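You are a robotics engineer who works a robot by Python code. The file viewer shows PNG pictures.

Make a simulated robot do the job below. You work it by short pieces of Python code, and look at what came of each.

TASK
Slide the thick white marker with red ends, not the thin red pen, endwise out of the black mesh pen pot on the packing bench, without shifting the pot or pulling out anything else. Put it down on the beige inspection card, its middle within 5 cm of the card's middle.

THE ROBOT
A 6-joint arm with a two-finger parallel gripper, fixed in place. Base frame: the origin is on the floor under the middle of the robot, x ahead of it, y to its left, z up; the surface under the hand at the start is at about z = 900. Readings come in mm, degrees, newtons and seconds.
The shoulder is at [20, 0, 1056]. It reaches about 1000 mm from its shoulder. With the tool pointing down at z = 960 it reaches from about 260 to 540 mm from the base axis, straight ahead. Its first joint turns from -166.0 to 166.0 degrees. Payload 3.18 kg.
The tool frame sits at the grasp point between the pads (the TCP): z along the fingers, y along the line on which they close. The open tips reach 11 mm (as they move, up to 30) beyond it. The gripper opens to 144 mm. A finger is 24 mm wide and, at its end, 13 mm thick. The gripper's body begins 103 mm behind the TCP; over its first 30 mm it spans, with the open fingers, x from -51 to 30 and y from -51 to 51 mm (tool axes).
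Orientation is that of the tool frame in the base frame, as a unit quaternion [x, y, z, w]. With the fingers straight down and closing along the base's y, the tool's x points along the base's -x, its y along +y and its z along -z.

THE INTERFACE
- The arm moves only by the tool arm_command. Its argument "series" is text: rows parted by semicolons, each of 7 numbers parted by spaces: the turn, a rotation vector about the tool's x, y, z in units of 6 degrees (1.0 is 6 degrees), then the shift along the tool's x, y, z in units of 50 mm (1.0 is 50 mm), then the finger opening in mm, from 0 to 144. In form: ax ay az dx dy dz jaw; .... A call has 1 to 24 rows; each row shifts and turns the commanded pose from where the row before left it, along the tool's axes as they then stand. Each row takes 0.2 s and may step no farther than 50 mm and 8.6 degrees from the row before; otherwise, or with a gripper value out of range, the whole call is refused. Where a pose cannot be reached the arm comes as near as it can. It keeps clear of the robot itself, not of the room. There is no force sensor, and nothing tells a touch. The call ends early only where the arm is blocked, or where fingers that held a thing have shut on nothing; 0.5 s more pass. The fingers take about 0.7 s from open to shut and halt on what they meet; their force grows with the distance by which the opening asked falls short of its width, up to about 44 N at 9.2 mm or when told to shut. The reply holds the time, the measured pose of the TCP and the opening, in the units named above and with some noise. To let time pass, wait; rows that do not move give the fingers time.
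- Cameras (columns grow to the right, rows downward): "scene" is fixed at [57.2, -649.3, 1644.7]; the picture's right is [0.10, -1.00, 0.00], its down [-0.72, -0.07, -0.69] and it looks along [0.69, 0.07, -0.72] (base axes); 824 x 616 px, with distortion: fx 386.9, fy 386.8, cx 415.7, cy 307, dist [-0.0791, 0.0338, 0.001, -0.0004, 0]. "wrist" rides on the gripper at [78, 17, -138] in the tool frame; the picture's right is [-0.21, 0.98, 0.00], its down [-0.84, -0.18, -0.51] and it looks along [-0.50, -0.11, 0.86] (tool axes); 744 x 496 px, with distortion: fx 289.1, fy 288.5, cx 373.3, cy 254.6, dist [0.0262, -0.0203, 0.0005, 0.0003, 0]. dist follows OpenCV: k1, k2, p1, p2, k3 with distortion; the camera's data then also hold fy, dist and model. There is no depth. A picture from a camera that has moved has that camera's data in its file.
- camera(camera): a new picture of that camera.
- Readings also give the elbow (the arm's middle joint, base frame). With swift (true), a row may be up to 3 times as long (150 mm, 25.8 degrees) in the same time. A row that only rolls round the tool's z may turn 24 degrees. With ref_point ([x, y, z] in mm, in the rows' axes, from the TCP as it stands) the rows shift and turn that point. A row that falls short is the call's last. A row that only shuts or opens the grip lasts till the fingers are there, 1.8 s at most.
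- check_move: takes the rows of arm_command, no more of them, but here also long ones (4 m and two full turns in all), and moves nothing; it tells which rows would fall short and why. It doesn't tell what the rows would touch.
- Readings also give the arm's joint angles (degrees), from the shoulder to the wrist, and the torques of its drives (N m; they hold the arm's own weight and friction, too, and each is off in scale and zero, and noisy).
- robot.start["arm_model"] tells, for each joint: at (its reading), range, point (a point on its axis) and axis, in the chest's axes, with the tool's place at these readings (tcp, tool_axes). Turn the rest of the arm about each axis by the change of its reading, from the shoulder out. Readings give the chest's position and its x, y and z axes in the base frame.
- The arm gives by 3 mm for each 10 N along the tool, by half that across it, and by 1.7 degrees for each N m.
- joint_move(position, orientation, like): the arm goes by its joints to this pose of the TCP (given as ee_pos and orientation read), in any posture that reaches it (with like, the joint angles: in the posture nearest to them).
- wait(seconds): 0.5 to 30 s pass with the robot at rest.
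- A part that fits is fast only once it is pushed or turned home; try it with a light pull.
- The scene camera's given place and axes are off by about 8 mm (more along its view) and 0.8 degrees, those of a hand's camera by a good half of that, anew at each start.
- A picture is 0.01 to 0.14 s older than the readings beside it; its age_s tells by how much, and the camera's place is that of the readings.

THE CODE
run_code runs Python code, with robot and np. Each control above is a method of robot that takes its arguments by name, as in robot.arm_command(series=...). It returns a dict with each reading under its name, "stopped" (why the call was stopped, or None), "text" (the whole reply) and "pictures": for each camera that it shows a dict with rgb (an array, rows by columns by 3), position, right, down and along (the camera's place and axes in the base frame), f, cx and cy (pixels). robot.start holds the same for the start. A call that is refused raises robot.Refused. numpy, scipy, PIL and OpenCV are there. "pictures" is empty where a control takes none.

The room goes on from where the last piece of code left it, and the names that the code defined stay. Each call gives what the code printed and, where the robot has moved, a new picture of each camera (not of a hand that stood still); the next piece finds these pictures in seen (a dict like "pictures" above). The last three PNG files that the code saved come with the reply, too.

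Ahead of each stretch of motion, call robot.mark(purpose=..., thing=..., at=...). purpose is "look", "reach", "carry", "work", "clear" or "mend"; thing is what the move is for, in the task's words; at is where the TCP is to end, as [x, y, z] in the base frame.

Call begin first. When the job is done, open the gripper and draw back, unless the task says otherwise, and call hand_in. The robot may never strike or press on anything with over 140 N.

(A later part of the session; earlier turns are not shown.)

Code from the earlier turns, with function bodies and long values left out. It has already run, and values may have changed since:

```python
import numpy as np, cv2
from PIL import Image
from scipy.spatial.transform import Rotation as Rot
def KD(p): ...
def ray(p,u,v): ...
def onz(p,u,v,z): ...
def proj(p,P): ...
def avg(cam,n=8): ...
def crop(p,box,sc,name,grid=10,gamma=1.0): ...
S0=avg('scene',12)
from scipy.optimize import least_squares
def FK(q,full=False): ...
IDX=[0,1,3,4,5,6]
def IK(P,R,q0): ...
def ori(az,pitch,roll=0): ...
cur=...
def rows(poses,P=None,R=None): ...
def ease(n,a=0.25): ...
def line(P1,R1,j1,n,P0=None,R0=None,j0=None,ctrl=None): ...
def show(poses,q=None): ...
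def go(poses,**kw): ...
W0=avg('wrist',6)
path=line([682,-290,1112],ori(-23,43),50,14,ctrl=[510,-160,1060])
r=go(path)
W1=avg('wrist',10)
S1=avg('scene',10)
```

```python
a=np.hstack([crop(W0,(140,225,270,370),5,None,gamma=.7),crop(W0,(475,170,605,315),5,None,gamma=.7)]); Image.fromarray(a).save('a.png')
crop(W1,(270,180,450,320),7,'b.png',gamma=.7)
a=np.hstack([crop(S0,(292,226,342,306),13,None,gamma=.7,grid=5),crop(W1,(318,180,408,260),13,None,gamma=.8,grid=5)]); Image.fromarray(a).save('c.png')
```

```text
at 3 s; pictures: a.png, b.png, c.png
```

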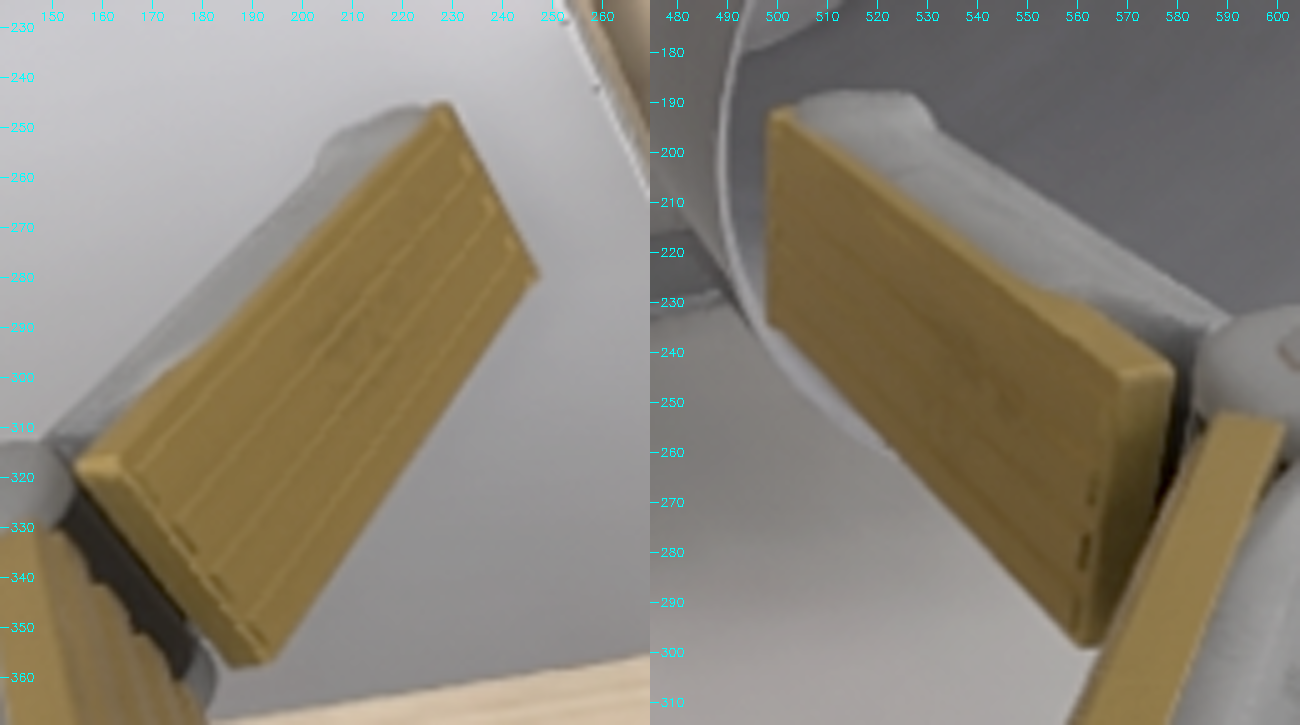

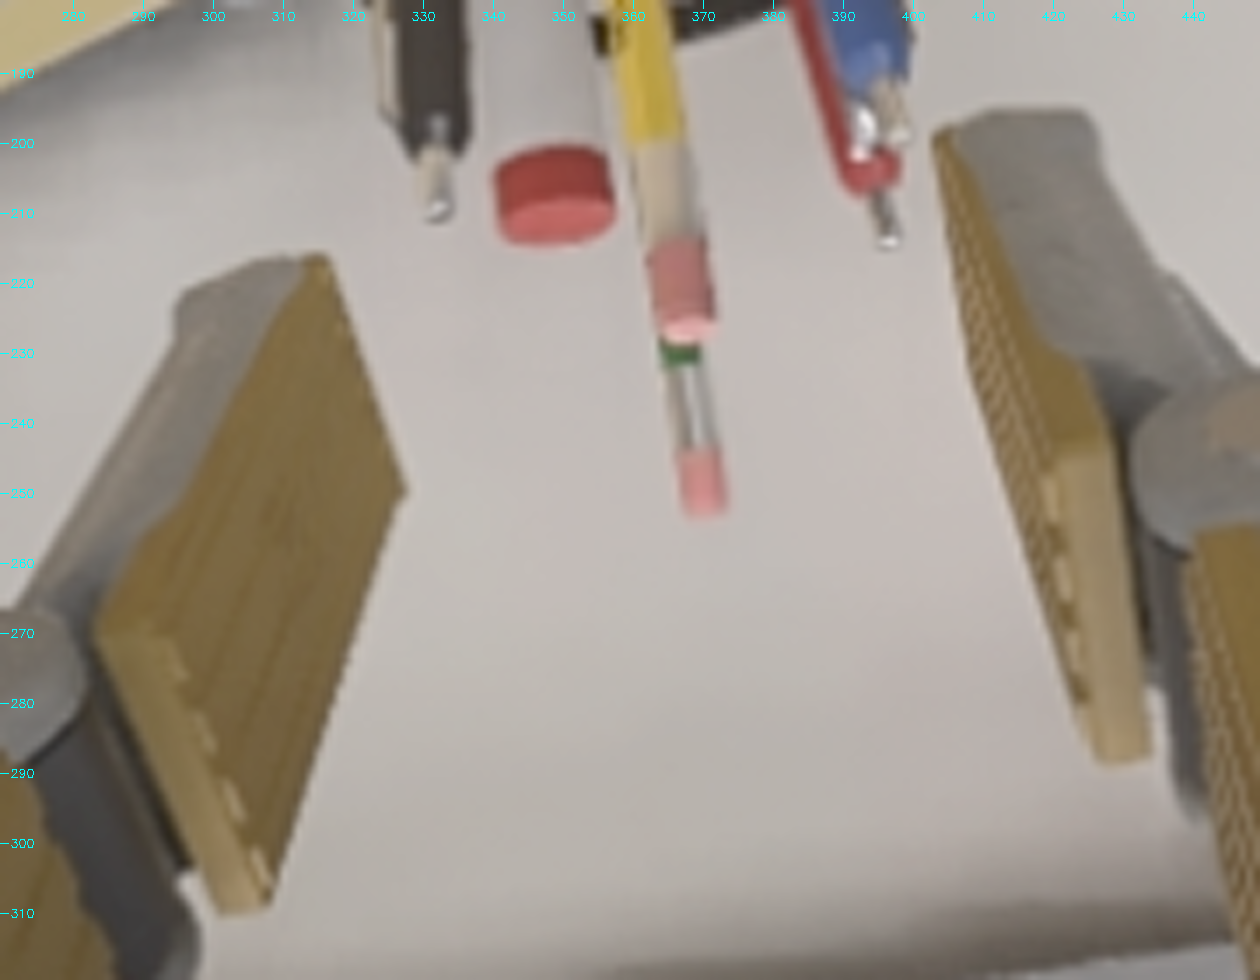

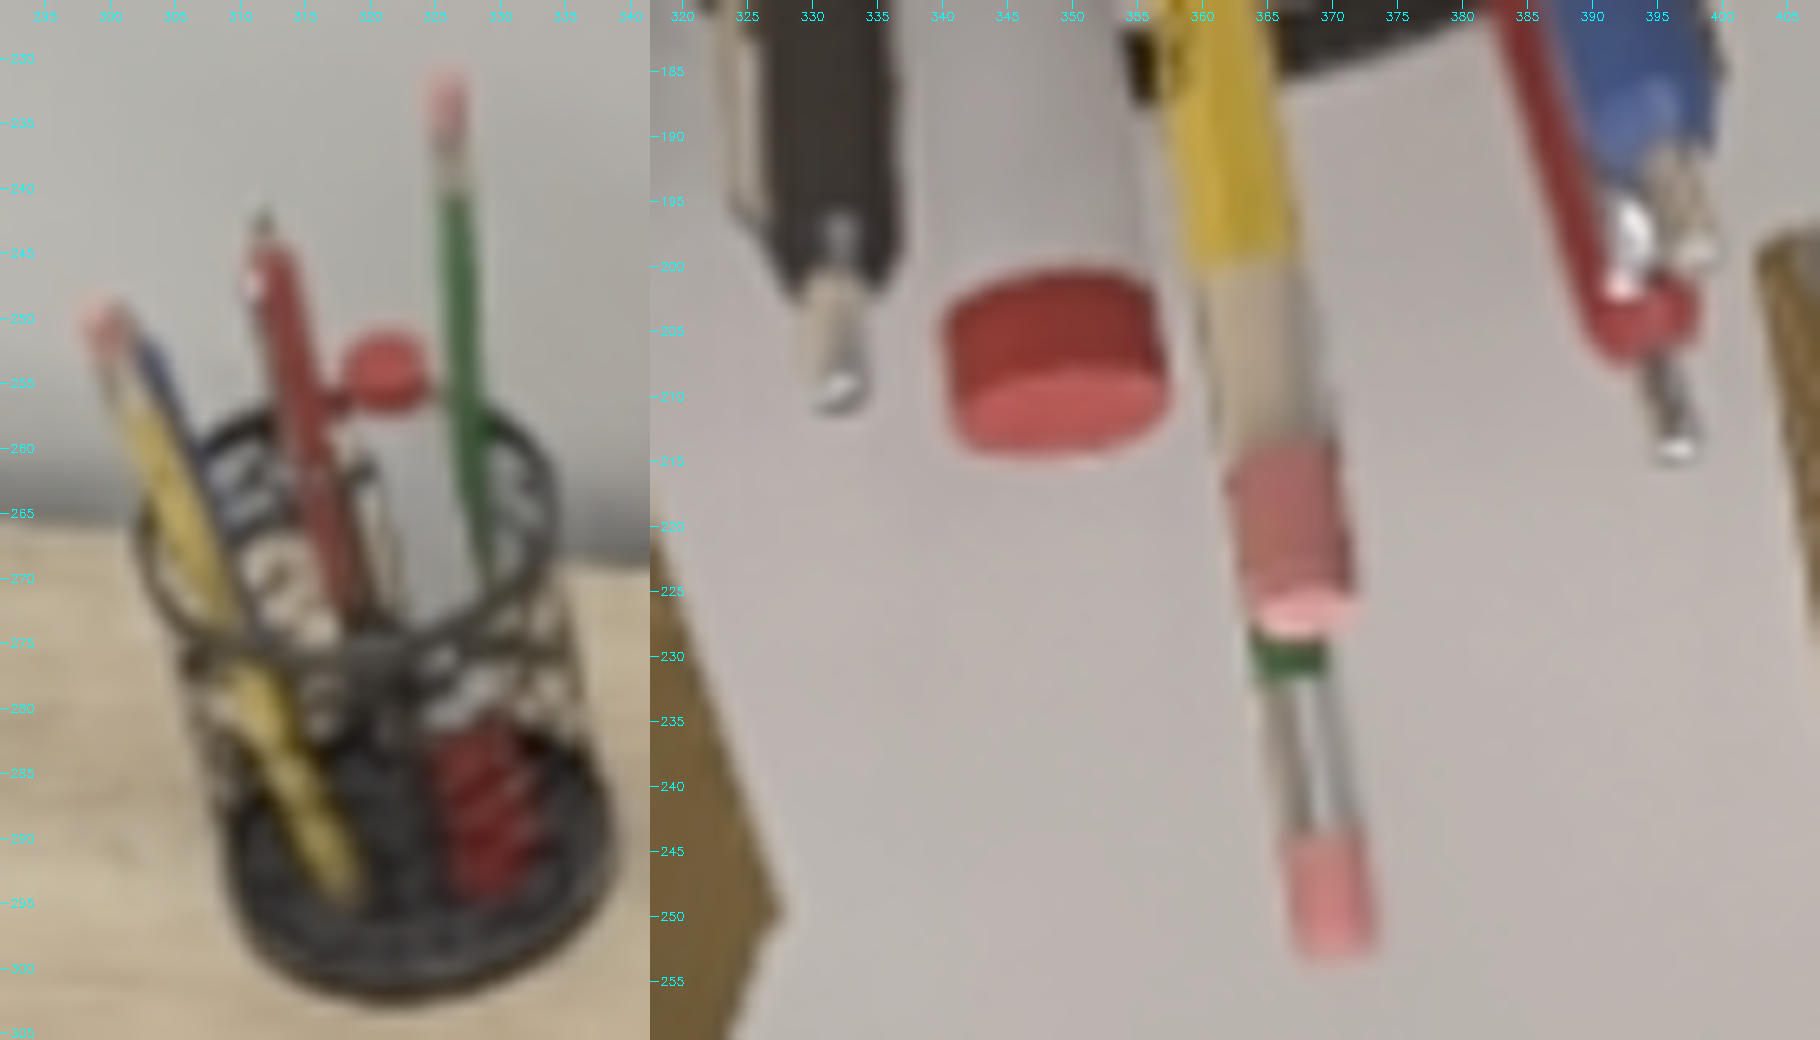

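```python
def tp(r): return np.array(r['ee_pos']),Rot.from_quat(r['orientation']).as_matrix()
def camR(p): return np.stack([p['right'],p['down'],p['along']],1)
P0,R0=tp(robot.start); p0=robot.start['pictures']['wrist']
cT=R0.T@(p0['position']-P0); cR=R0.T@camR(p0); print(cT,cR.T)
def tool_of(p):
    R=Rot.from_matrix(camR(p)@cR.T).as_matrix(); return p['position']-R@cT,R
def adj(p,d):
    q=dict(p); R=camR(p); q['position']=p['position']+R@d[:3]; R=R@Rot.from_rotvec(np.radians(d[3:6])).as_matrix()
    q['right'],q['down'],q['along']=R.T; return q
views={'S':S0,'W0':W0,'W1':W1}
L={ # name: (on table, obs)
'k1':(1,dict(W1=(155.7,146.3),S=(405.7,321.0))),'k2':(1,dict(W1=(95.7,160.7),S=(434,334))),'k3':(1,dict(W1=(88.3,10),S=(345,348.8))),
'lab':(1,dict(W1=(18.3,231.3),S=(564,349.5))),
'k4':(1,dict(W0=(351.5,247.5),S=(181.2,388))),'k5':(1,dict(W0=(374.5,358.5),S=(210.5,345.2))),'k6':(1,dict(W0=(187,379),S=(283.7,356.5))),
'p1l':(0,dict(W1=(203.3,326.7),S=(439,231))),'p1r':(0,dict(W1=(151.3,337.7),S=(494.2,238))),
'p2l':(0,dict(W1=(145.7,340),S=(509.8,237.5))),'p2r':(0,dict(W1=(112.3,347.3),S=(566,242.8))),
'p3l':(0,dict(W1=(103.3,349.3),S=(581.5,244.5))),'p3r':(0,dict(W1=(84,354),S=(636.7,247.5))),
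'pgl':(0,dict(W1=(715.3,271.7),S=(224.5,187))),'pgr':(0,dict(W1=(143.3,361.7),S=(597.8,211))),
's1':(0,dict(W1=(486,166.5),S=(251,256))),'s2':(0,dict(W1=(611,99),S=(227.7,258.8))),'s3':(0,dict(W1=(584.3,35.3),S=(231.5,269.8))),'s4':(0,dict(W1=(472.7,115),S=(253.3,266.3))),
'mtop':(0,dict(W1=(349.1,211.2),S=(321,253.1))),'gtop':(0,dict(W1=(370.2,252.7),S=(325.8,231.8))),'ytop':(0,dict(W1=(367.8,226.5),S=(299.2,249.7))),
'rtop':(0,dict(W1=(396.4,214.2),S=(311.6,241.8))),'btop':(0,dict(W1=(398,199),S=(300.7,249))),'ktop':(0,dict(W1=(332.2,210),S=(317.3,258))),
'gfer':(0,dict(W1=(366.8,231.5),S=(326.5,240))),'yfer':(0,dict(W1=(363,201),S=(302.3,256.7))),
'ybot':(0,dict(W1=(344.2,81),S=(317.5,293.5))),'mcap':(0,dict(W1=(341,135),S=(327.2,279.2))),'mbot':(0,dict(W1=(334.5,96),S=(329.3,292.3))),
}
# fingertip pad corners: view, sign x, sign y, opening, pixel, tool pose view
FT=[('W0',1,-1,143.6,(229.7,245.3),'W0'),('W0',-1,-1,143.6,(247.7,280),'W0'),('W0',1,1,143.6,(498,192),'W0'),('W0',-1,1,143.6,(497.5,234),'W0'),
('W1',1,-1,50.5,(316.3,215.8),'W1'),('W1',-1,-1,50.5,(327.8,249.8),'W1'),('W1',1,1,50.5,(402.5,198.5),'W1'),('W1',-1,1,50.5,(408,233),'W1'),
('S',1,1,143.6,(124.3,388.3),'W0'),('S',-1,1,143.6,(130,378.5),'W0'),
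('S',1,-1,143.6+20,(192,395.5),'W0'),('S',-1,-1,143.6+20,(197.8,386),'W0'),
('S',1,-1,50.5+20,(293.5,265.3),'W1'),('S',-1,-1,50.5+20,(294.8,256),'W1')]
def BA(verbose=True):
    names=list(L)
    def tri(obs,V):
        A=np.zeros((3,3));b=np.zeros(3)
        for k,(u,v) in obs.items():
            o,d=ray(V[k],u,v); M=np.eye(3)-np.outer(d,d); A+=M;b+=M@o
        return np.linalg.solve(A,b)
    x0=np.r_[np.zeros(12),900,11,11,28,np.concatenate([tri(L[n][1],views) for n in names])]
    def f(x,lab=False):
        V={k:adj(p,x[:6] if k[0]=='S' else x[6:12]) for k,p in views.items()}
        res=[x[:3]/[6,6,10],x[3:6]/.6,x[6:9]/[3,3,5],x[9:12]/.35,[(x[12]-900)/4,(x[13]-11)/1,(x[14]-11)/1,(x[15]-28)/3]]; ll=['pr']*5
        for i,n in enumerate(names):
            X=x[16+3*i:19+3*i]
            for k,uv in L[n][1].items(): res.append((proj(V[k],X)[0]-uv)/(.5 if k[0]=='S' else .7)); ll.append(n+k)
            if L[n][0]: res.append([(X[2]-x[12])/.3]); ll.append(n)
        for k,sx,sy,w,uv,tv in FT:
            P,R=tool_of(views[tv]); X=P+R@[sx*x[13],sy*w/2,x[14] if tv=='W0' else x[15]]
            res.append((proj(V[k],X)[0]-uv)/.8); ll.append('ft'+k+tv)
        if lab: return V,list(zip(ll,res))
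        return np.concatenate(res)
    s=least_squares(f,x0,loss='soft_l1',f_scale=1.5,x_scale='jac'); x=s.x; V,rs=f(x,True)
    sd=np.sqrt(np.diag(np.linalg.inv(s.jac.T@s.jac)))
    X={n:x[16+3*i:19+3*i] for i,n in enumerate(names)}
    if verbose:
        print(x[:16].round(2)); print(sd[:16].round(2))
        print([(l,np.round(r_,1)) for l,r_ in rs if np.abs(r_).max()>1.5])
        for i,n in enumerate(names): print(n,X[n].round(1),sd[16+3*i:19+3*i].round(1))
    return x,V,X
np.set_printoptions(suppress=True,linewidth=160)
xb,V,X=BA()
```

```text
[  77.13517193   17.37192966 -136.93517193] [[-0.20564319  0.97861169 -0.00175681]
 [-0.84305693 -0.17812969 -0.50754307]
 [-0.49700848 -0.10288318  0.86160848]]
[  3.93   3.05  19.84  -0.14   0.41  -0.59   4.39   1.93   9.48   0.13   0.06   0.11 900.5   11.68  10.28  29.15]
[3.94 3.41 3.44 0.21 0.27 0.11 0.64 0.77 0.89 0.2  0.19 0.11 1.54 0.19 0.96 1.19]
[('pr', array([0.7, 0.5, 2. ])), ('pr', array([1.5, 0.6, 1.9])), ('ftW1W1', array([-0.3,  1.7])), ('ftSW1', array([-2.3,  0.6]))]
k1 [ 706.5 -571.6  900.5] [1.7 2.1 1.6]
k2 [ 672.8 -645.6  900.5] [1.7 2.4 1.6]
k3 [ 604.8 -440.1  900.5] [1.1 1.4 1.6]
lab [ 658.7 -958.4  900.5] [2.4 4.1 1.6]
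k4 [ 456.2 -106.7  900.6] [0.7 0.6 1.6]
k5 [ 577.8 -115.4  900.5] [1.3 0.7 1.6]
k6 [ 566.7 -303.1  900.5] [1.1 1.2 1.6]
p1l [ 796.9 -638.5 1114.7] [2.  2.4 1.4]
p1r [ 785.4 -762.5 1114.8] [2.2 3.  1.5]
p2l [ 791.8 -797.6 1115.1] [2.3 3.2 1.6]
p2r [ 789.  -922.9 1114.8] [2.7 3.9 1.8]
p3l [ 786.5 -957.  1115.2] [2.8 4.1 1.8]
p3r [  792.8 -1082.6  1114.9] [3.2 5.1 2. ]
pgl [ 876.  -103.1 1150.3] [3.5 1.3 1.1]
pgr [  870.8 -1000.8  1151.2] [3.4 4.7 2.1]
s1 [ 701.2 -224.4 1082.8] [2.3 0.5 1.3]
s2 [ 683.8 -177.8 1083.5] [3.9 1.2 2.1]
s3 [ 678.6 -179.3 1058. ] [3.4 1.1 2.6]
s4 [ 696.6 -223.8 1056.5] [2.3 0.5 1.7]
mtop [ 780.1 -357.3 1039.2] [2.1 1.3 1.5]
gtop [ 819.9 -364.  1074.4] [2.3 1.4 1.3]
ytop [ 746.2 -320.3 1073.9] [1.9 1.1 1.2]
rtop [ 815.6 -324.1 1044.4] [2.5 1.2 1.5]
btop [ 783.8 -306.2 1044.1] [2.3 1.1 1.5]
ktop [ 752.7 -357.  1045.6] [1.9 1.3 1.4]
gfer [ 817.7 -362.8 1051. ] [2.4 1.4 1.5]
yfer [ 748.8 -322.4 1050.6] [2.  1.1 1.3]
ybot [ 764.9 -331.2  914.5] [2.2 1.3 2.4]
mcap [ 786.  -357.4  950.2] [2.3 1.4 2.1]
mbot [ 783.5 -356.6  903.5] [2.4 1.5 2.5]
at 3 s; pictures: none, as the robot has not moved
```

```python
cT=np.array([78,17,-138.])
cR=Rot.from_matrix(np.diag([-1.,1,-1]).T@camR(p0)).as_matrix()
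print(tool_of(W0)[0],tool_of(W1)[0], np.degrees(Rot.from_matrix(cur['R'].T@tool_of(W1)[1]).as_rotvec()))
xb,V,X=BA(False); print(xb[:16].round(2)); print({k:X[k].round(1) for k in X if k[1:] in('top','bot','cap','fer')})
def intool(k,uv,x):
    P,R=tool_of(views[k]); o,d=ray(V[k],*uv); o=R.T@(o-P); d=R.T@d; return (o+d*(x-o[0])/d[0]).round(1)
# rectified view of the plane x=12 in the tool frame
def rect(k,x=12,sc=6):
    P,R=tool_of(views[k]); ys=np.arange(-100,100,1/sc); zs=np.arange(40,-110,-1/sc)
    Y,Z=np.meshgrid(ys,zs); pts=P+np.stack([np.full(Y.size,x),Y.ravel(),Z.ravel()],1)@R.T
    uv=proj(V[k],pts).reshape(*Y.shape,2).astype(np.float32)
    a=cv2.remap(views[k]['rgb'],uv[...,0],uv[...,1],cv2.INTER_CUBIC); a=np.ascontiguousarray((255*(a/255.)**.7).astype(np.uint8))
    for y in range(-100,100,10): cv2.line(a,((y+100)*sc,0),((y+100)*sc,a.shape[0]),(0,160,160),1); cv2.putText(a,str(y),((y+100)*sc+2,12),0,.4,(0,0,255),1)
    for z in range(30,-110,-10): cv2.line(a,(0,(40-z)*sc),(a.shape[1],(40-z)*sc),(0,160,160),1); cv2.putText(a,str(z),(2,(40-z)*sc-2),0,.4,(0,0,255),1)
    return a
Image.fromarray(rect('W1')).save('a.png'); Image.fromarray(rect('W0')).save('b.png')
```

```text
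[428.9 -89.8 957. ] [ 682.44039969 -288.84104341 1110.19616539] [0.01788642 0.19406934 0.07110102]
[  3.94   2.71  16.93  -0.11   0.51  -0.59   5.49   2.03  10.54   0.1    0.05   0.11 899.38  11.69  10.02  28.97]
{'mtop': array([ 782.5, -357.6, 1038.9]), 'gtop': array([ 822.4, -364.3, 1074.2]), 'ytop': array([ 748.3, -320.4, 1073.8]), 'rtop': array([ 818.2, -324.2, 1044.1]), 'btop': array([ 786.2, -306.3, 1043.8]), 'ktop': array([ 754.9, -357.2, 1045.3]), 'gfer': array([ 820.3, -363.1, 1050.8]), 'yfer': array([ 751. , -322.5, 1050.3]), 'ybot': array([ 767.3, -331.5,  913.5]), 'mcap': array([ 788.5, -357.8,  949.4]), 'mbot': array([ 786.1, -357. ,  902.4])}
at 3 s; pictures: a.png, b.png
```

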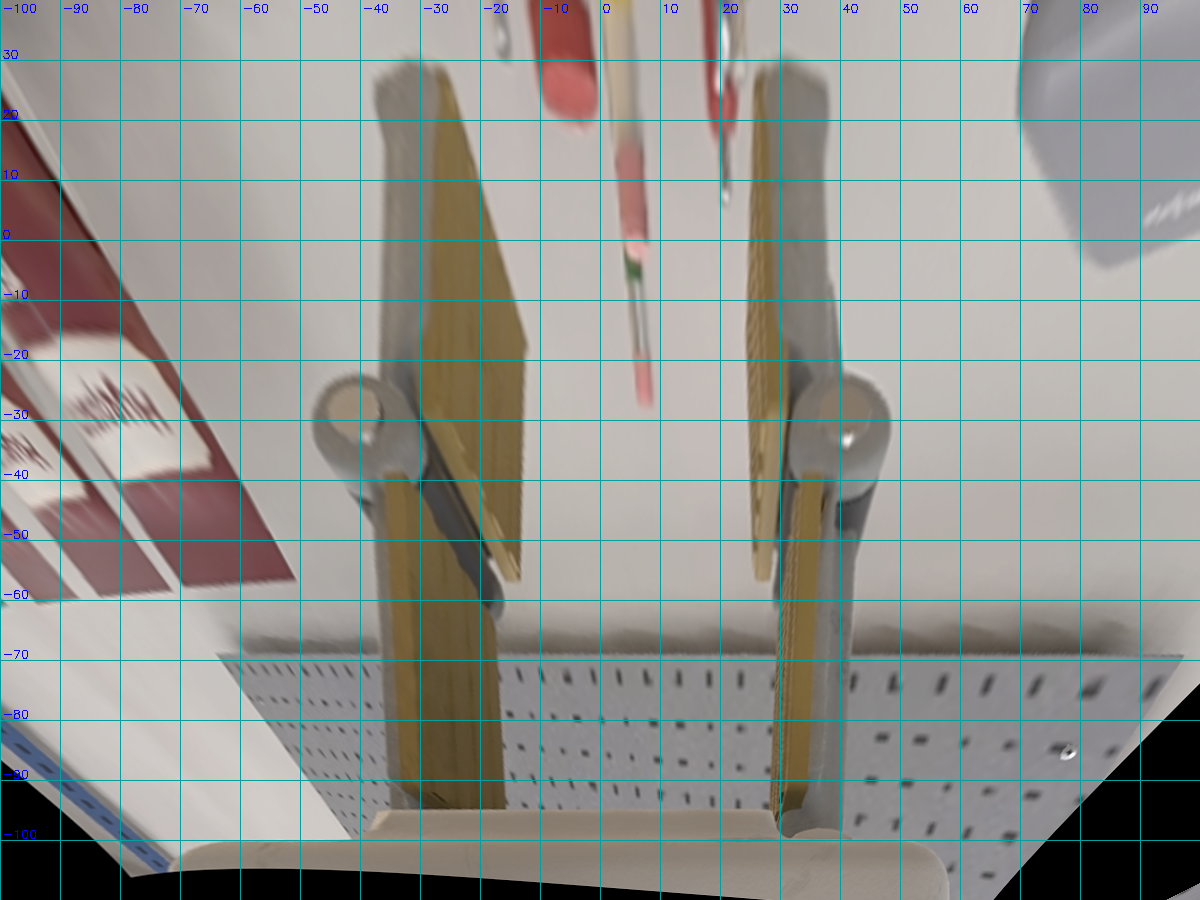

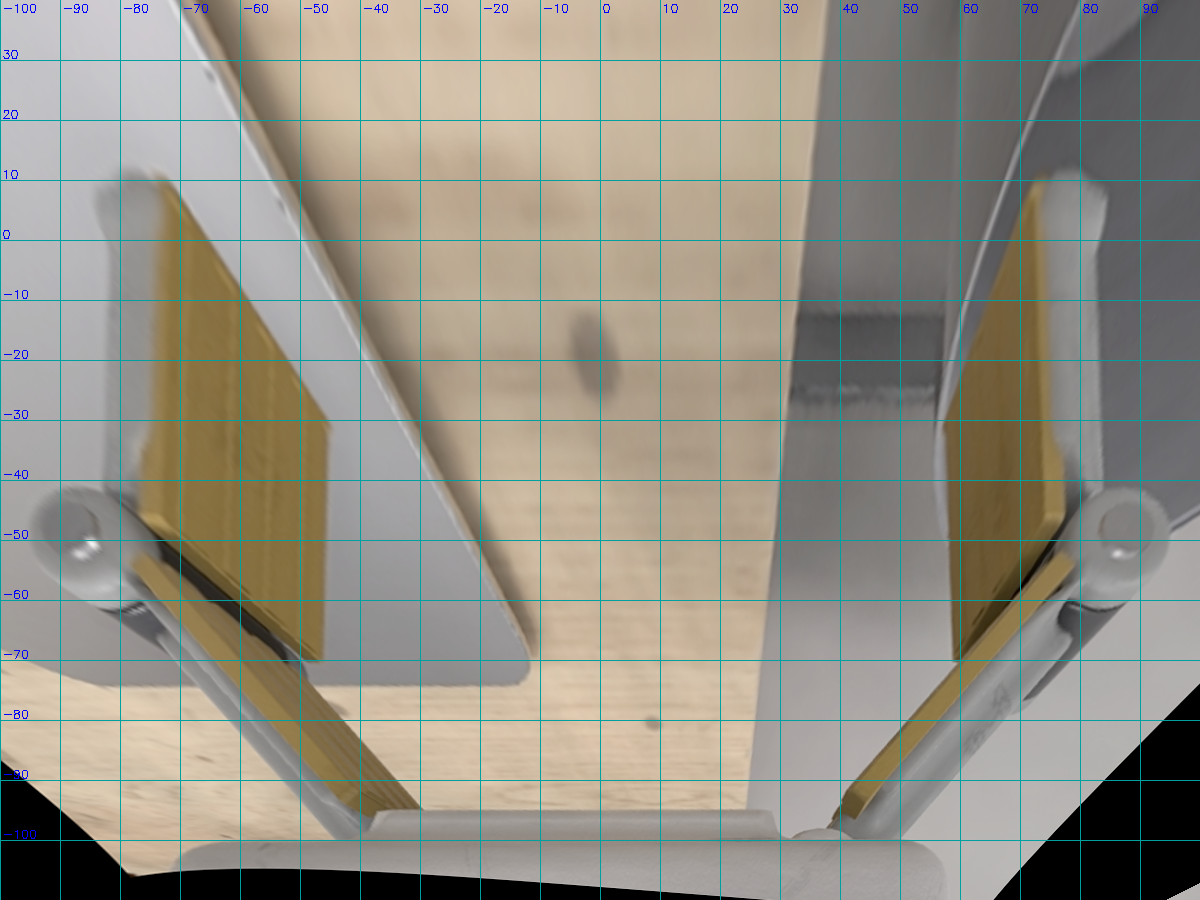

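```python
def seg(a,b,r,n=40): return np.c_[np.linspace(a,b,n),np.full(n,r)]
def obstacles(X):
    pc=np.array([787,-339.5])
    def dn(t,lean=0.1):
        v=np.r_[(pc-t[:2])/np.linalg.norm(pc-t[:2])*lean,-1]; return v/np.linalg.norm(v)
    O={}
    O['yel']=seg(X['ytop'],X['ytop']+(X['ybot']-X['ytop'])*.5,3.9)
    O['grn']=seg(X['gtop'],X['gtop']+dn(X['gtop'])*80,3.9)
    for n,k in(('blk','ktop'),('red','rtop'),('blu','btop')):
        d=dn(X[k]); O[n]=np.r_[seg(X[k]+2*d,X[k]+9*d,2.2,5),seg(X[k]+12*d,X[k]+55*d,5)]
    d=dn(X['ktop']); O['blk']=np.r_[O['blk'],seg(X['ktop']+14*d+[0,-6,0],X['ktop']+50*d+[0,-6,0],2)]
    t=np.linspace(0,2*np.pi,80); O['rim']=np.c_[pc[0]+40*np.cos(t),pc[1]+40*np.sin(t),np.full(80,996),np.full(80,2.5)]
    return O
def sdbox(p,lo,hi):
    d=np.maximum(np.array(lo)-p,p-np.array(hi)); return np.linalg.norm(np.maximum(d,0),axis=1)+np.minimum(d.max(1),0)
def sdgrip(p,w):
    q=p.copy(); q[:,1]=np.abs(q[:,1]); h=w/2
    d=sdbox(q,[-12,h,-28],[12,h+13,29.5])
    k=np.c_[np.abs(q[:,0])-14,np.hypot(q[:,1]-h-14,q[:,2]+32)-9.5]; d=np.minimum(d,np.linalg.norm(np.maximum(k,0),axis=1)+np.minimum(k.max(1),0))
    a=np.array([h+14,-32]); b=np.array([35,-103]); t=np.clip((q[:,1:]-a)@(b-a)/((b-a)@(b-a)),0,1)
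    k=np.c_[np.abs(q[:,0])-12,np.linalg.norm(q[:,1:]-a-t[:,None]*(b-a),axis=1)-8]; d=np.minimum(d,np.linalg.norm(np.maximum(k,0),axis=1)+np.minimum(k.max(1),0))
    return np.minimum(d,sdbox(p,[-51,-51,-200],[30,51,-103]))
def clear(O,P,R,w): return {n:round(float((sdgrip((o[:,:3]-P)@R,w)-o[:,3]).min()),1) for n,o in O.items()}
def grasp(M,az,th,depth=13,cz=11):
    # upper fingertip corner lies 'depth' beyond the marker axis and cz under its top
    R=ori(az,th); h=np.array([np.cos(np.radians(az)),np.sin(np.radians(az)),0])
    return M+h*depth-[0,0,cz]-R@[-12,0,29],R
O=obstacles(X); M=X['mtop']
for th in (25,30,35,40,45):
  for az in (-20,-10,-5,0,5,10):
    P,R=grasp(M,az,th,13,5)
    c1=clear(O,P,R,30); c2=clear(O,P,R,15)
    q,e=IK(P,R,[30,40,0,70,40,35,-30]); q2,e2=IK(P+[0,0,125],R,q)
    print(th,az,{n:(c1[n],c2[n]) for n in('yel','blk','grn','rim')},q[IDX].round(),round(e,1),q2[IDX].round(),round(e2,1))
```

```text
25 -20 {'yel': (-9.5, -10.2), 'blk': (-0.7, -8.2), 'grn': (19.4, 18.5), 'rim': (13.5, 13.5)} [  27.   42.   85.  151.   14. -155.] 0.0 [ 27.  35.  76.  58.   8. -61.] 0.0
25 -10 {'yel': (-7.3, -4.1), 'blk': (3.5, -4.0), 'grn': (22.7, 20.0), 'rim': (13.5, 13.5)} [  32.   44.   82.  114.   21. -125.] 0.0 [ 32.  37.  73.  71.  21. -79.] 0.0
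25 -5 {'yel': (-4.9, -0.1), 'blk': (5.7, -1.8), 'grn': (23.3, 20.3), 'rim': (13.5, 13.5)} [  34.   45.   79.  103.   26. -118.] 0.0 [ 34.  38.  70.  71.  27. -81.] 0.0
25 0 {'yel': (-1.1, 4.1), 'blk': (8.0, 0.5), 'grn': (21.6, 19.4), 'rim': (13.4, 13.5)} [  35.   47.   76.   95.   32. -112.] 0.0 [ 35.  40.  66.  70.  34. -82.] 0.0
25 5 {'yel': (3.0, 8.2), 'blk': (6.5, -1.0), 'grn': (19.9, 18.7), 'rim': (13.5, 13.6)} [  37.   49.   72.   88.   37. -108.] 0.0 [ 37.  43.  61.  68.  41. -83.] 0.0
25 10 {'yel': (6.1, 12.2), 'blk': (4.2, -3.2), 'grn': (18.4, 17.9), 'rim': (13.4, 13.6)} [  38.   52.   66.   82.   43. -105.] 0.0 [ 38.  46.  55.  66.  48. -83.] 0.0
30 -20 {'yel': (-8.9, -11.8), 'blk': (-0.7, -5.8), 'grn': (19.4, 18.5), 'rim': (14.4, 14.4)} [  27.   42.   81.  114.    7. -118.] 0.0 [ 27.  36.  70.  24.  15. -27.] 0.0
30 -10 {'yel': (-9.4, -4.6), 'blk': (3.5, -4.0), 'grn': (22.7, 20.0), 'rim': (14.4, 14.4)} [  31.   44.   78.   89.   18. -100.] 0.0 [ 31.  38.  67.  48.  25. -57.] 0.0
30 -5 {'yel': (-6.4, -1.0), 'blk': (5.7, -1.8), 'grn': (23.3, 20.3), 'rim': (14.4, 14.4)} [ 33.  45.  75.  83.  24. -98.] 0.0 [ 33.  39.  64.  53.  31. -63.] 0.0
30 0 {'yel': (-3.1, 2.9), 'blk': (8.0, 0.5), 'grn': (21.6, 19.4), 'rim': (14.4, 14.4)} [ 35.  47.  72.  79.  30. -96.] 0.0 [ 35.  41.  60.  55.  37. -68.] 0.0
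30 5 {'yel': (1.0, 6.8), 'blk': (6.6, -0.9), 'grn': (19.9, 18.7), 'rim': (14.4, 14.4)} [ 36.  49.  68.  75.  36. -95.] 0.0 [ 36.  44.  55.  56.  44. -70.] 0.0
30 10 {'yel': (5.2, 10.8), 'blk': (4.3, -3.1), 'grn': (18.4, 17.9), 'rim': (14.4, 14.5)} [ 38.  51.  62.  71.  43. -93.] 0.0 [ 38.  48.  49.  56.  51. -72.] 0.0
35 -20 {'yel': (-7.6, -11.9), 'blk': (-0.7, -5.7), 'grn': (19.4, 18.5), 'rim': (15.5, 15.5)} [ 27.  42.  76.  41.   9. -45.] 0.0 [ 27.  38.  63.  14.  25. -17.] 0.0
35 -10 {'yel': (-11.3, -4.6), 'blk': (3.5, -2.1), 'grn': (22.7, 20.0), 'rim': (15.5, 15.5)} [ 31.  44.  73.  61.  19. -72.] 0.0 [ 31.  39.  60.  33.  32. -42.] 0.0
35 -5 {'yel': (-8.2, -1.2), 'blk': (5.7, -1.6), 'grn': (23.3, 20.3), 'rim': (15.4, 15.5)} [ 33.  45.  71.  62.  25. -76.] 0.0 [ 33.  41.  57.  39.  37. -50.] 0.0
35 0 {'yel': (-4.8, 2.2), 'blk': (8.0, 0.6), 'grn': (21.6, 19.5), 'rim': (15.5, 15.5)} [ 34.  47.  67.  62.  31. -79.] 0.0 [ 34.  43.  53.  43.  43. -55.] 0.0
35 5 {'yel': (-1.0, 5.8), 'blk': (6.7, -0.7), 'grn': (20.0, 18.7), 'rim': (15.5, 15.5)} [ 36.  49.  63.  61.  38. -81.] 0.0 [ 36.  46.  47.  45.  49. -59.] 0.0
35 10 {'yel': (3.2, 9.4), 'blk': (4.5, -3.0), 'grn': (18.4, 18.0), 'rim': (15.4, 15.5)} [ 37.  52.  57.  59.  44. -82.] 0.0 [ 37.  50.  41.  47.  55. -62.] 1.8
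40 -20 {'yel': (-7.3, -11.9), 'blk': (-0.3, -4.0), 'grn': (19.5, 18.5), 'rim': (16.7, 16.7)} [ 27.  44.  70.  18.  17. -22.] 0.0 [ 27.  40.  55.   9.  35. -12.] 0.0
40 -10 {'yel': (-11.9, -4.6), 'blk': (4.0, -0.9), 'grn': (22.8, 20.1), 'rim': (16.7, 16.7)} [ 30.  45.  67.  40.  25. -50.] 0.0 [ 30.  42.  51.  24.  41. -32.] 0.0
40 -5 {'yel': (-8.6, -1.1), 'blk': (6.2, 0.9), 'grn': (23.3, 20.4), 'rim': (16.7, 16.8)} [ 32.  46.  65.  44.  30. -58.] 0.0 [ 32.  44.  47.  29.  45. -39.] 0.0
40 0 {'yel': (-5.3, 2.1), 'blk': (8.5, 1.8), 'grn': (21.6, 19.5), 'rim': (16.7, 16.7)} [ 33.  48.  61.  47.  35. -64.] 0.0 [ 33.  47.  43.  33.  51. -45.] 0.0
40 5 {'yel': (-2.2, 5.2), 'blk': (6.9, -0.4), 'grn': (20.0, 18.8), 'rim': (16.7, 16.7)} [ 35.  50.  57.  48.  41. -68.] 0.0 [ 35.  49.  39.  36.  55. -51.] 2.8
40 10 {'yel': (1.4, 8.4), 'blk': (4.6, -2.5), 'grn': (18.4, 18.0), 'rim': (16.7, 16.7)} [ 36.  53.  51.  48.  48. -71.] 0.0 [ 36.  49.  40.  41.  55. -57.] 12.3
45 -20 {'yel': (-7.4, -11.7), 'blk': (1.5, -3.7), 'grn': (19.5, 18.6), 'rim': (18.1, 18.1)} [ 27.  46.  63.  11.  27. -14.] 0.0 [27. 45. 43.  6. 47. -9.] 0.0
45 -10 {'yel': (-12.0, -4.5), 'blk': (5.2, 0.6), 'grn': (22.8, 20.1), 'rim': (18.1, 18.1)} [ 30.  47.  60.  26.  33. -37.] 0.0 [ 30.  47.  38.  18.  52. -25.] 0.0
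45 -5 {'yel': (-8.6, -1.1), 'blk': (7.3, 2.4), 'grn': (23.4, 20.4), 'rim': (18.1, 18.1)} [ 31.  48.  57.  32.  37. -45.] 0.0 [ 31.  49.  36.  22.  55. -32.] 2.0
45 0 {'yel': (-5.3, 2.2), 'blk': (9.4, 2.9), 'grn': (21.7, 19.5), 'rim': (18.1, 18.1)} [ 33.  50.  54.  35.  42. -52.] 0.0 [ 32.  48.  37.  27.  55. -40.] 8.1
45 5 {'yel': (-2.2, 5.2), 'blk': (7.5, 1.0), 'grn': (20.0, 18.8), 'rim': (18.1, 18.1)} [ 34.  53.  49.  37.  47. -57.] 0.0 [ 33.  48.  39.  31.  55. -47.] 15.3
45 10 {'yel': (0.8, 8.1), 'blk': (5.3, -0.6), 'grn': (18.5, 18.0), 'rim': (18.1, 18.1)} [ 35.  56.  43.  39.  53. -61.] 0.0 [ 34.  48.  40.  35.  55. -53.] 23.5
at 3 s; pictures: none, as the robot has not moved
```

```python
def grasp2(M,az,th,depth,cl):
    # lower pad edge crosses the marker axis cl under its top; upper tip corner 'depth' beyond the axis
    R=ori(az,th); t=np.radians(th)
    zz=29-(depth-24*np.sin(t))/np.cos(t)
    return M-[0,0,cl]-R@[12,0,zz],R
for th in (28,32,36):
  for az in (5,8,11):
   for cl in (16,19):
    P,R=grasp2(M,az,th,14,cl)
    c1=clear(O,P,R,28); c2=clear(O,P,R,15)
    q,e=IK(P,R,[30,40,0,70,40,35,-30]); q2,e2=IK(P+[0,0,120],R,q)
    print(th,az,cl,{n:(c1[n],c2[n]) for n in('yel','blk','grn')},q[IDX].round(),round(e,1),q2[IDX].round(),round(e2,1))
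Pg,Rg=grasp2(M,8,32,14,17); Ppre=Pg-Rg[:,2]*70
path=line(Ppre,Rg,28,8,ctrl=[680,-345,1095])
show(path)
for p,r_,j in path: print(clear(O,p,r_,j))
print(robot.check_move(series=rows(path))['text'])
card=np.array([onz(V['S'],u,v,xb[12]) for u,v in((371,443.7),(446.7,447.7),(446.7,504.3),(363.5,499.3))]); print(card.round(1),card.mean(0))
```

```text
28 5 16 {'yel': (1.6, 7.0), 'blk': (6.2, 0.3), 'grn': (19.2, 18.4)} [ 37.  48.  69.  78.  37. -98.] 0.0 [ 37.  44.  57.  60.  43. -74.] 0.0
28 5 19 {'yel': (1.6, 6.9), 'blk': (5.8, -0.7), 'grn': (19.0, 18.1)} [ 37.  49.  69.  79.  37. -99.] 0.0 [ 37.  44.  57.  60.  42. -75.] 0.0
28 8 16 {'yel': (4.1, 9.4), 'blk': (4.9, -0.8), 'grn': (18.3, 17.9)} [ 37.  50.  66.  76.  40. -97.] 0.0 [ 37.  45.  53.  60.  47. -75.] 0.0
28 8 19 {'yel': (4.1, 9.3), 'blk': (4.4, -2.1), 'grn': (18.1, 17.7)} [ 37.  50.  66.  76.  40. -98.] 0.0 [ 37.  46.  54.  60.  47. -75.] 0.0
28 11 16 {'yel': (6.6, 11.7), 'blk': (3.6, -1.7), 'grn': (17.4, 17.3)} [ 38.  52.  62.  73.  44. -96.] 0.0 [ 38.  48.  49.  59.  51. -75.] 0.0
28 11 19 {'yel': (6.7, 11.6), 'blk': (3.1, -3.4), 'grn': (17.3, 17.1)} [ 38.  52.  62.  74.  44. -97.] 0.0 [ 38.  48.  50.  60.  51. -76.] 0.0
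32 5 16 {'yel': (0.3, 6.2), 'blk': (6.9, 1.6), 'grn': (19.2, 18.4)} [ 36.  49.  65.  68.  37. -87.] 0.0 [ 36.  45.  51.  51.  46. -65.] 0.0
32 5 19 {'yel': (0.3, 6.1), 'blk': (6.1, -0.0), 'grn': (19.0, 18.1)} [ 36.  49.  65.  68.  37. -88.] 0.0 [ 36.  45.  52.  51.  46. -65.] 0.0
32 8 16 {'yel': (2.8, 8.4), 'blk': (5.6, 0.7), 'grn': (18.3, 17.9)} [ 37.  50.  62.  66.  41. -87.] 0.0 [ 37.  47.  47.  51.  50. -66.] 0.0
32 8 19 {'yel': (2.8, 8.4), 'blk': (4.7, -1.2), 'grn': (18.1, 17.7)} [ 37.  50.  62.  66.  41. -88.] 0.0 [ 37.  47.  48.  51.  50. -67.] 0.0
32 11 16 {'yel': (5.3, 10.7), 'blk': (4.4, -0.4), 'grn': (17.5, 17.4)} [ 38.  52.  58.  65.  45. -87.] 0.0 [ 38.  50.  42.  51.  55. -67.] 0.0
32 11 19 {'yel': (5.3, 10.6), 'blk': (3.4, -2.3), 'grn': (17.3, 17.1)} [ 38.  52.  59.  65.  45. -88.] 0.0 [ 38.  49.  43.  52.  54. -67.] 0.0
36 5 16 {'yel': (0.2, 6.2), 'blk': (7.9, 2.5), 'grn': (19.2, 18.4)} [ 35.  49.  61.  57.  39. -77.] 0.0 [ 35.  47.  44.  42.  51. -56.] 0.0
36 5 19 {'yel': (-0.6, 5.7), 'blk': (6.7, 1.3), 'grn': (19.0, 18.2)} [ 35.  49.  61.  57.  39. -77.] 0.0 [ 35.  47.  45.  43.  51. -57.] 0.0
36 8 16 {'yel': (2.4, 8.2), 'blk': (6.7, 1.1), 'grn': (18.3, 17.9)} [ 36.  51.  58.  56.  43. -78.] 0.0 [ 36.  49.  40.  43.  55. -58.] 0.4
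36 8 19 {'yel': (1.6, 7.6), 'blk': (5.4, 0.3), 'grn': (18.1, 17.7)} [ 36.  51.  58.  57.  42. -78.] 0.0 [ 36.  50.  40.  44.  55. -58.] 0.0
36 11 16 {'yel': (4.5, 10.3), 'blk': (5.5, -0.3), 'grn': (17.5, 17.4)} [ 37.  53.  54.  56.  47. -78.] 0.0 [ 37.  49.  41.  46.  55. -62.] 6.9
36 11 19 {'yel': (3.9, 9.7), 'blk': (4.1, -0.4), 'grn': (17.3, 17.1)} [ 37.  53.  54.  56.  46. -79.] 0.0 [ 37.  49.  41.  46.  55. -62.] 6.3
[ 682. -295. 1111.] [25. 26.  0. 88.  8. 19. -9.] err 0.0 step 4.7 1.4 49
[ 682. -307. 1106.] [ 28.  27.   0.  88.  25.  18. -30.] err 0.0 step 13.6 4.1 46
[ 684. -323. 1101.] [ 31.  29.   0.  87.  45.  21. -55.] err 0.0 step 16.6 5.5 43
[ 687. -337. 1096.] [ 34.  31.   0.  85.  58.  26. -71.] err 0.0 step 15.1 5.5 39
[ 692. -349. 1092.] [ 37.  34.   0.  82.  64.  31. -82.] err 0.0 step 13.9 5.5 35
[ 699. -360. 1088.] [ 39.  37.   0.  78.  67.  37. -88.] err 0.0 step 13.0 5.5 32
[ 705. -366. 1085.] [ 40.  40.   0.  74.  68.  42. -91.] err 0.0 step 9.4 4.1 29
[ 707. -368. 1084.] [ 41.  41.   0.  73.  68.  43. -92.] err 0.0 step 3.1 1.4 28
{'yel': 50.5, 'grn': 125.7, 'blk': 80.9, 'red': 119.8, 'blu': 89.7, 'rim': 103.9}
{'yel': 41.9, 'grn': 119.5, 'blk': 73.5, 'red': 115.4, 'blu': 85.5, 'rim': 98.0}
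{'yel': 33.2, 'grn': 111.8, 'blk': 64.5, 'red': 110.3, 'blu': 80.8, 'rim': 89.9}
{'yel': 27.4, 'grn': 104.3, 'blk': 56.5, 'red': 105.5, 'blu': 77.3, 'rim': 82.8}
{'yel': 22.5, 'grn': 96.7, 'blk': 49.3, 'red': 100.8, 'blu': 74.3, 'rim': 76.2}
{'yel': 19.1, 'grn': 88.6, 'blk': 42.5, 'red': 95.7, 'blu': 71.4, 'rim': 70.0}
{'yel': 18.4, 'grn': 82.1, 'blk': 35.4, 'red': 91.5, 'blu': 69.1, 'rim': 65.6}
{'yel': 18.4, 'grn': 79.8, 'blk': 32.9, 'red': 90.0, 'blu': 68.3, 'rim': 64.1}
every row is in reach
[[ 381.9 -542.8  899.4]
 [ 389.4 -691.2  899.4]
 [ 284.1 -696.2  899.4]
 [ 277.2 -547.5  899.4]] [ 333.15164176 -619.4595492   899.38256704]
at 3 s; pictures: scene, wrist
```

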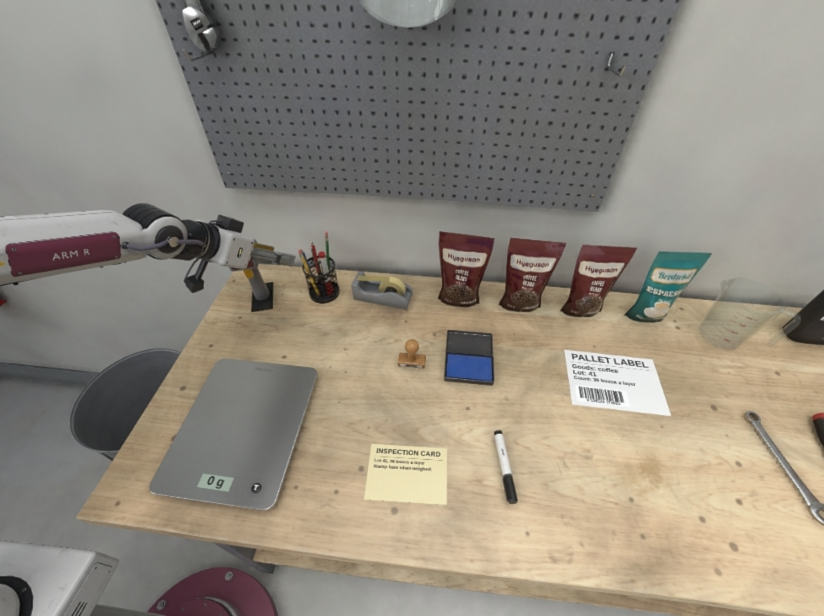

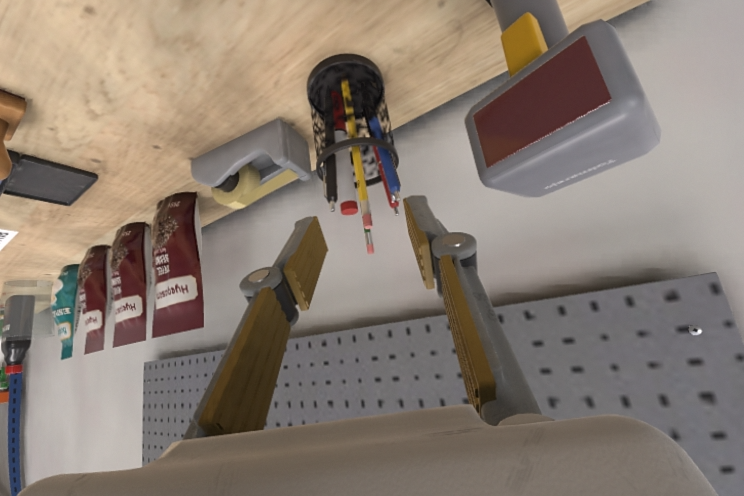

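```python
cur['P']=np.array([682.6,-289.1,1110.2])
path=line(Ppre,Rg,28,11,ctrl=[680,-345,1095])
robot.mark(purpose='reach',thing='thick white marker with red ends',at=Ppre.round().tolist())
r=go(path)
W2=avg('wrist',10); S2=avg('scene',10); views['W2']=W2
print(tool_of(W2)[0]-cur['P'], np.degrees(Rot.from_matrix(cur['R'].T@tool_of(W2)[1]).as_rotvec()))
V['W2']=adj(W2,xb[6:12])
for k in X:
    if k[1:] in('top','bot','cap','fer') or k[0] in 'ps': print(k,proj(V['W2'],X[k]).round(1))
crop(W2,(290,30,470,260),5,'a.png',gamma=.7)
```

```text
t: 6.0
ee_pos: [707.8, -367.8, 1082.9]
orientation: [-0.061, 0.872, 0.035, 0.485]
gripper_width: 28.0
joint angles: [40.8, 41.5, 0.0, 72.6, 68.3, 43.6, -92.4]
joint torques: [1.05, -24.96, 2.29, -10.37, 0.69, 0.21, 0.24]
elbow: [239.5, -187.7, 1326.1]
joints allow a turn about the tool's z of: [260.0, -80.0]
chest position: [-0.2, -0.1, 1055.6]
chest axes: [[1.0, 0.0, 0.0], [0.0, 1.0, 0.0], [0.0, 0.0, 1.0]]
stopped None
err [ 0.9  0.4 -0.8] [-0.11 -0.17  0.06]
[-0.60761784 -0.51109198 -1.6283946 ] [-0.07182314 -0.1827543   0.05277376]
p1l [[ 38.2 355.5]]
p1r [[-67.1 370.7]]
p2l [[-62.7 367.3]]
p2r [[246.7 286. ]]
p3l [[503.2 225.3]]
p3r [[1871.5  -82.9]]
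pgl [[607.1 275.4]]
pgr [[-12.7 369.9]]
s1 [[637.  199.9]]
s2 [[756.5 178.3]]
s3 [[753.1 122.6]]
s4 [[635.3 146.8]]
mtop [[366.9 197.9]]
gtop [[366.3 247. ]]
ytop [[431.5 227.3]]
rtop [[403.6 206.4]]
btop [[430.9 194. ]]
ktop [[369.3 197.5]]
gfer [[363.  221.4]]
yfer [[421.1 194.6]]
ybot [[371.3  22.7]]
mcap [[346.8  91.9]]
mbot [[337.2  33.7]]
at 6 s; pictures: scene, wrist, a.png
```

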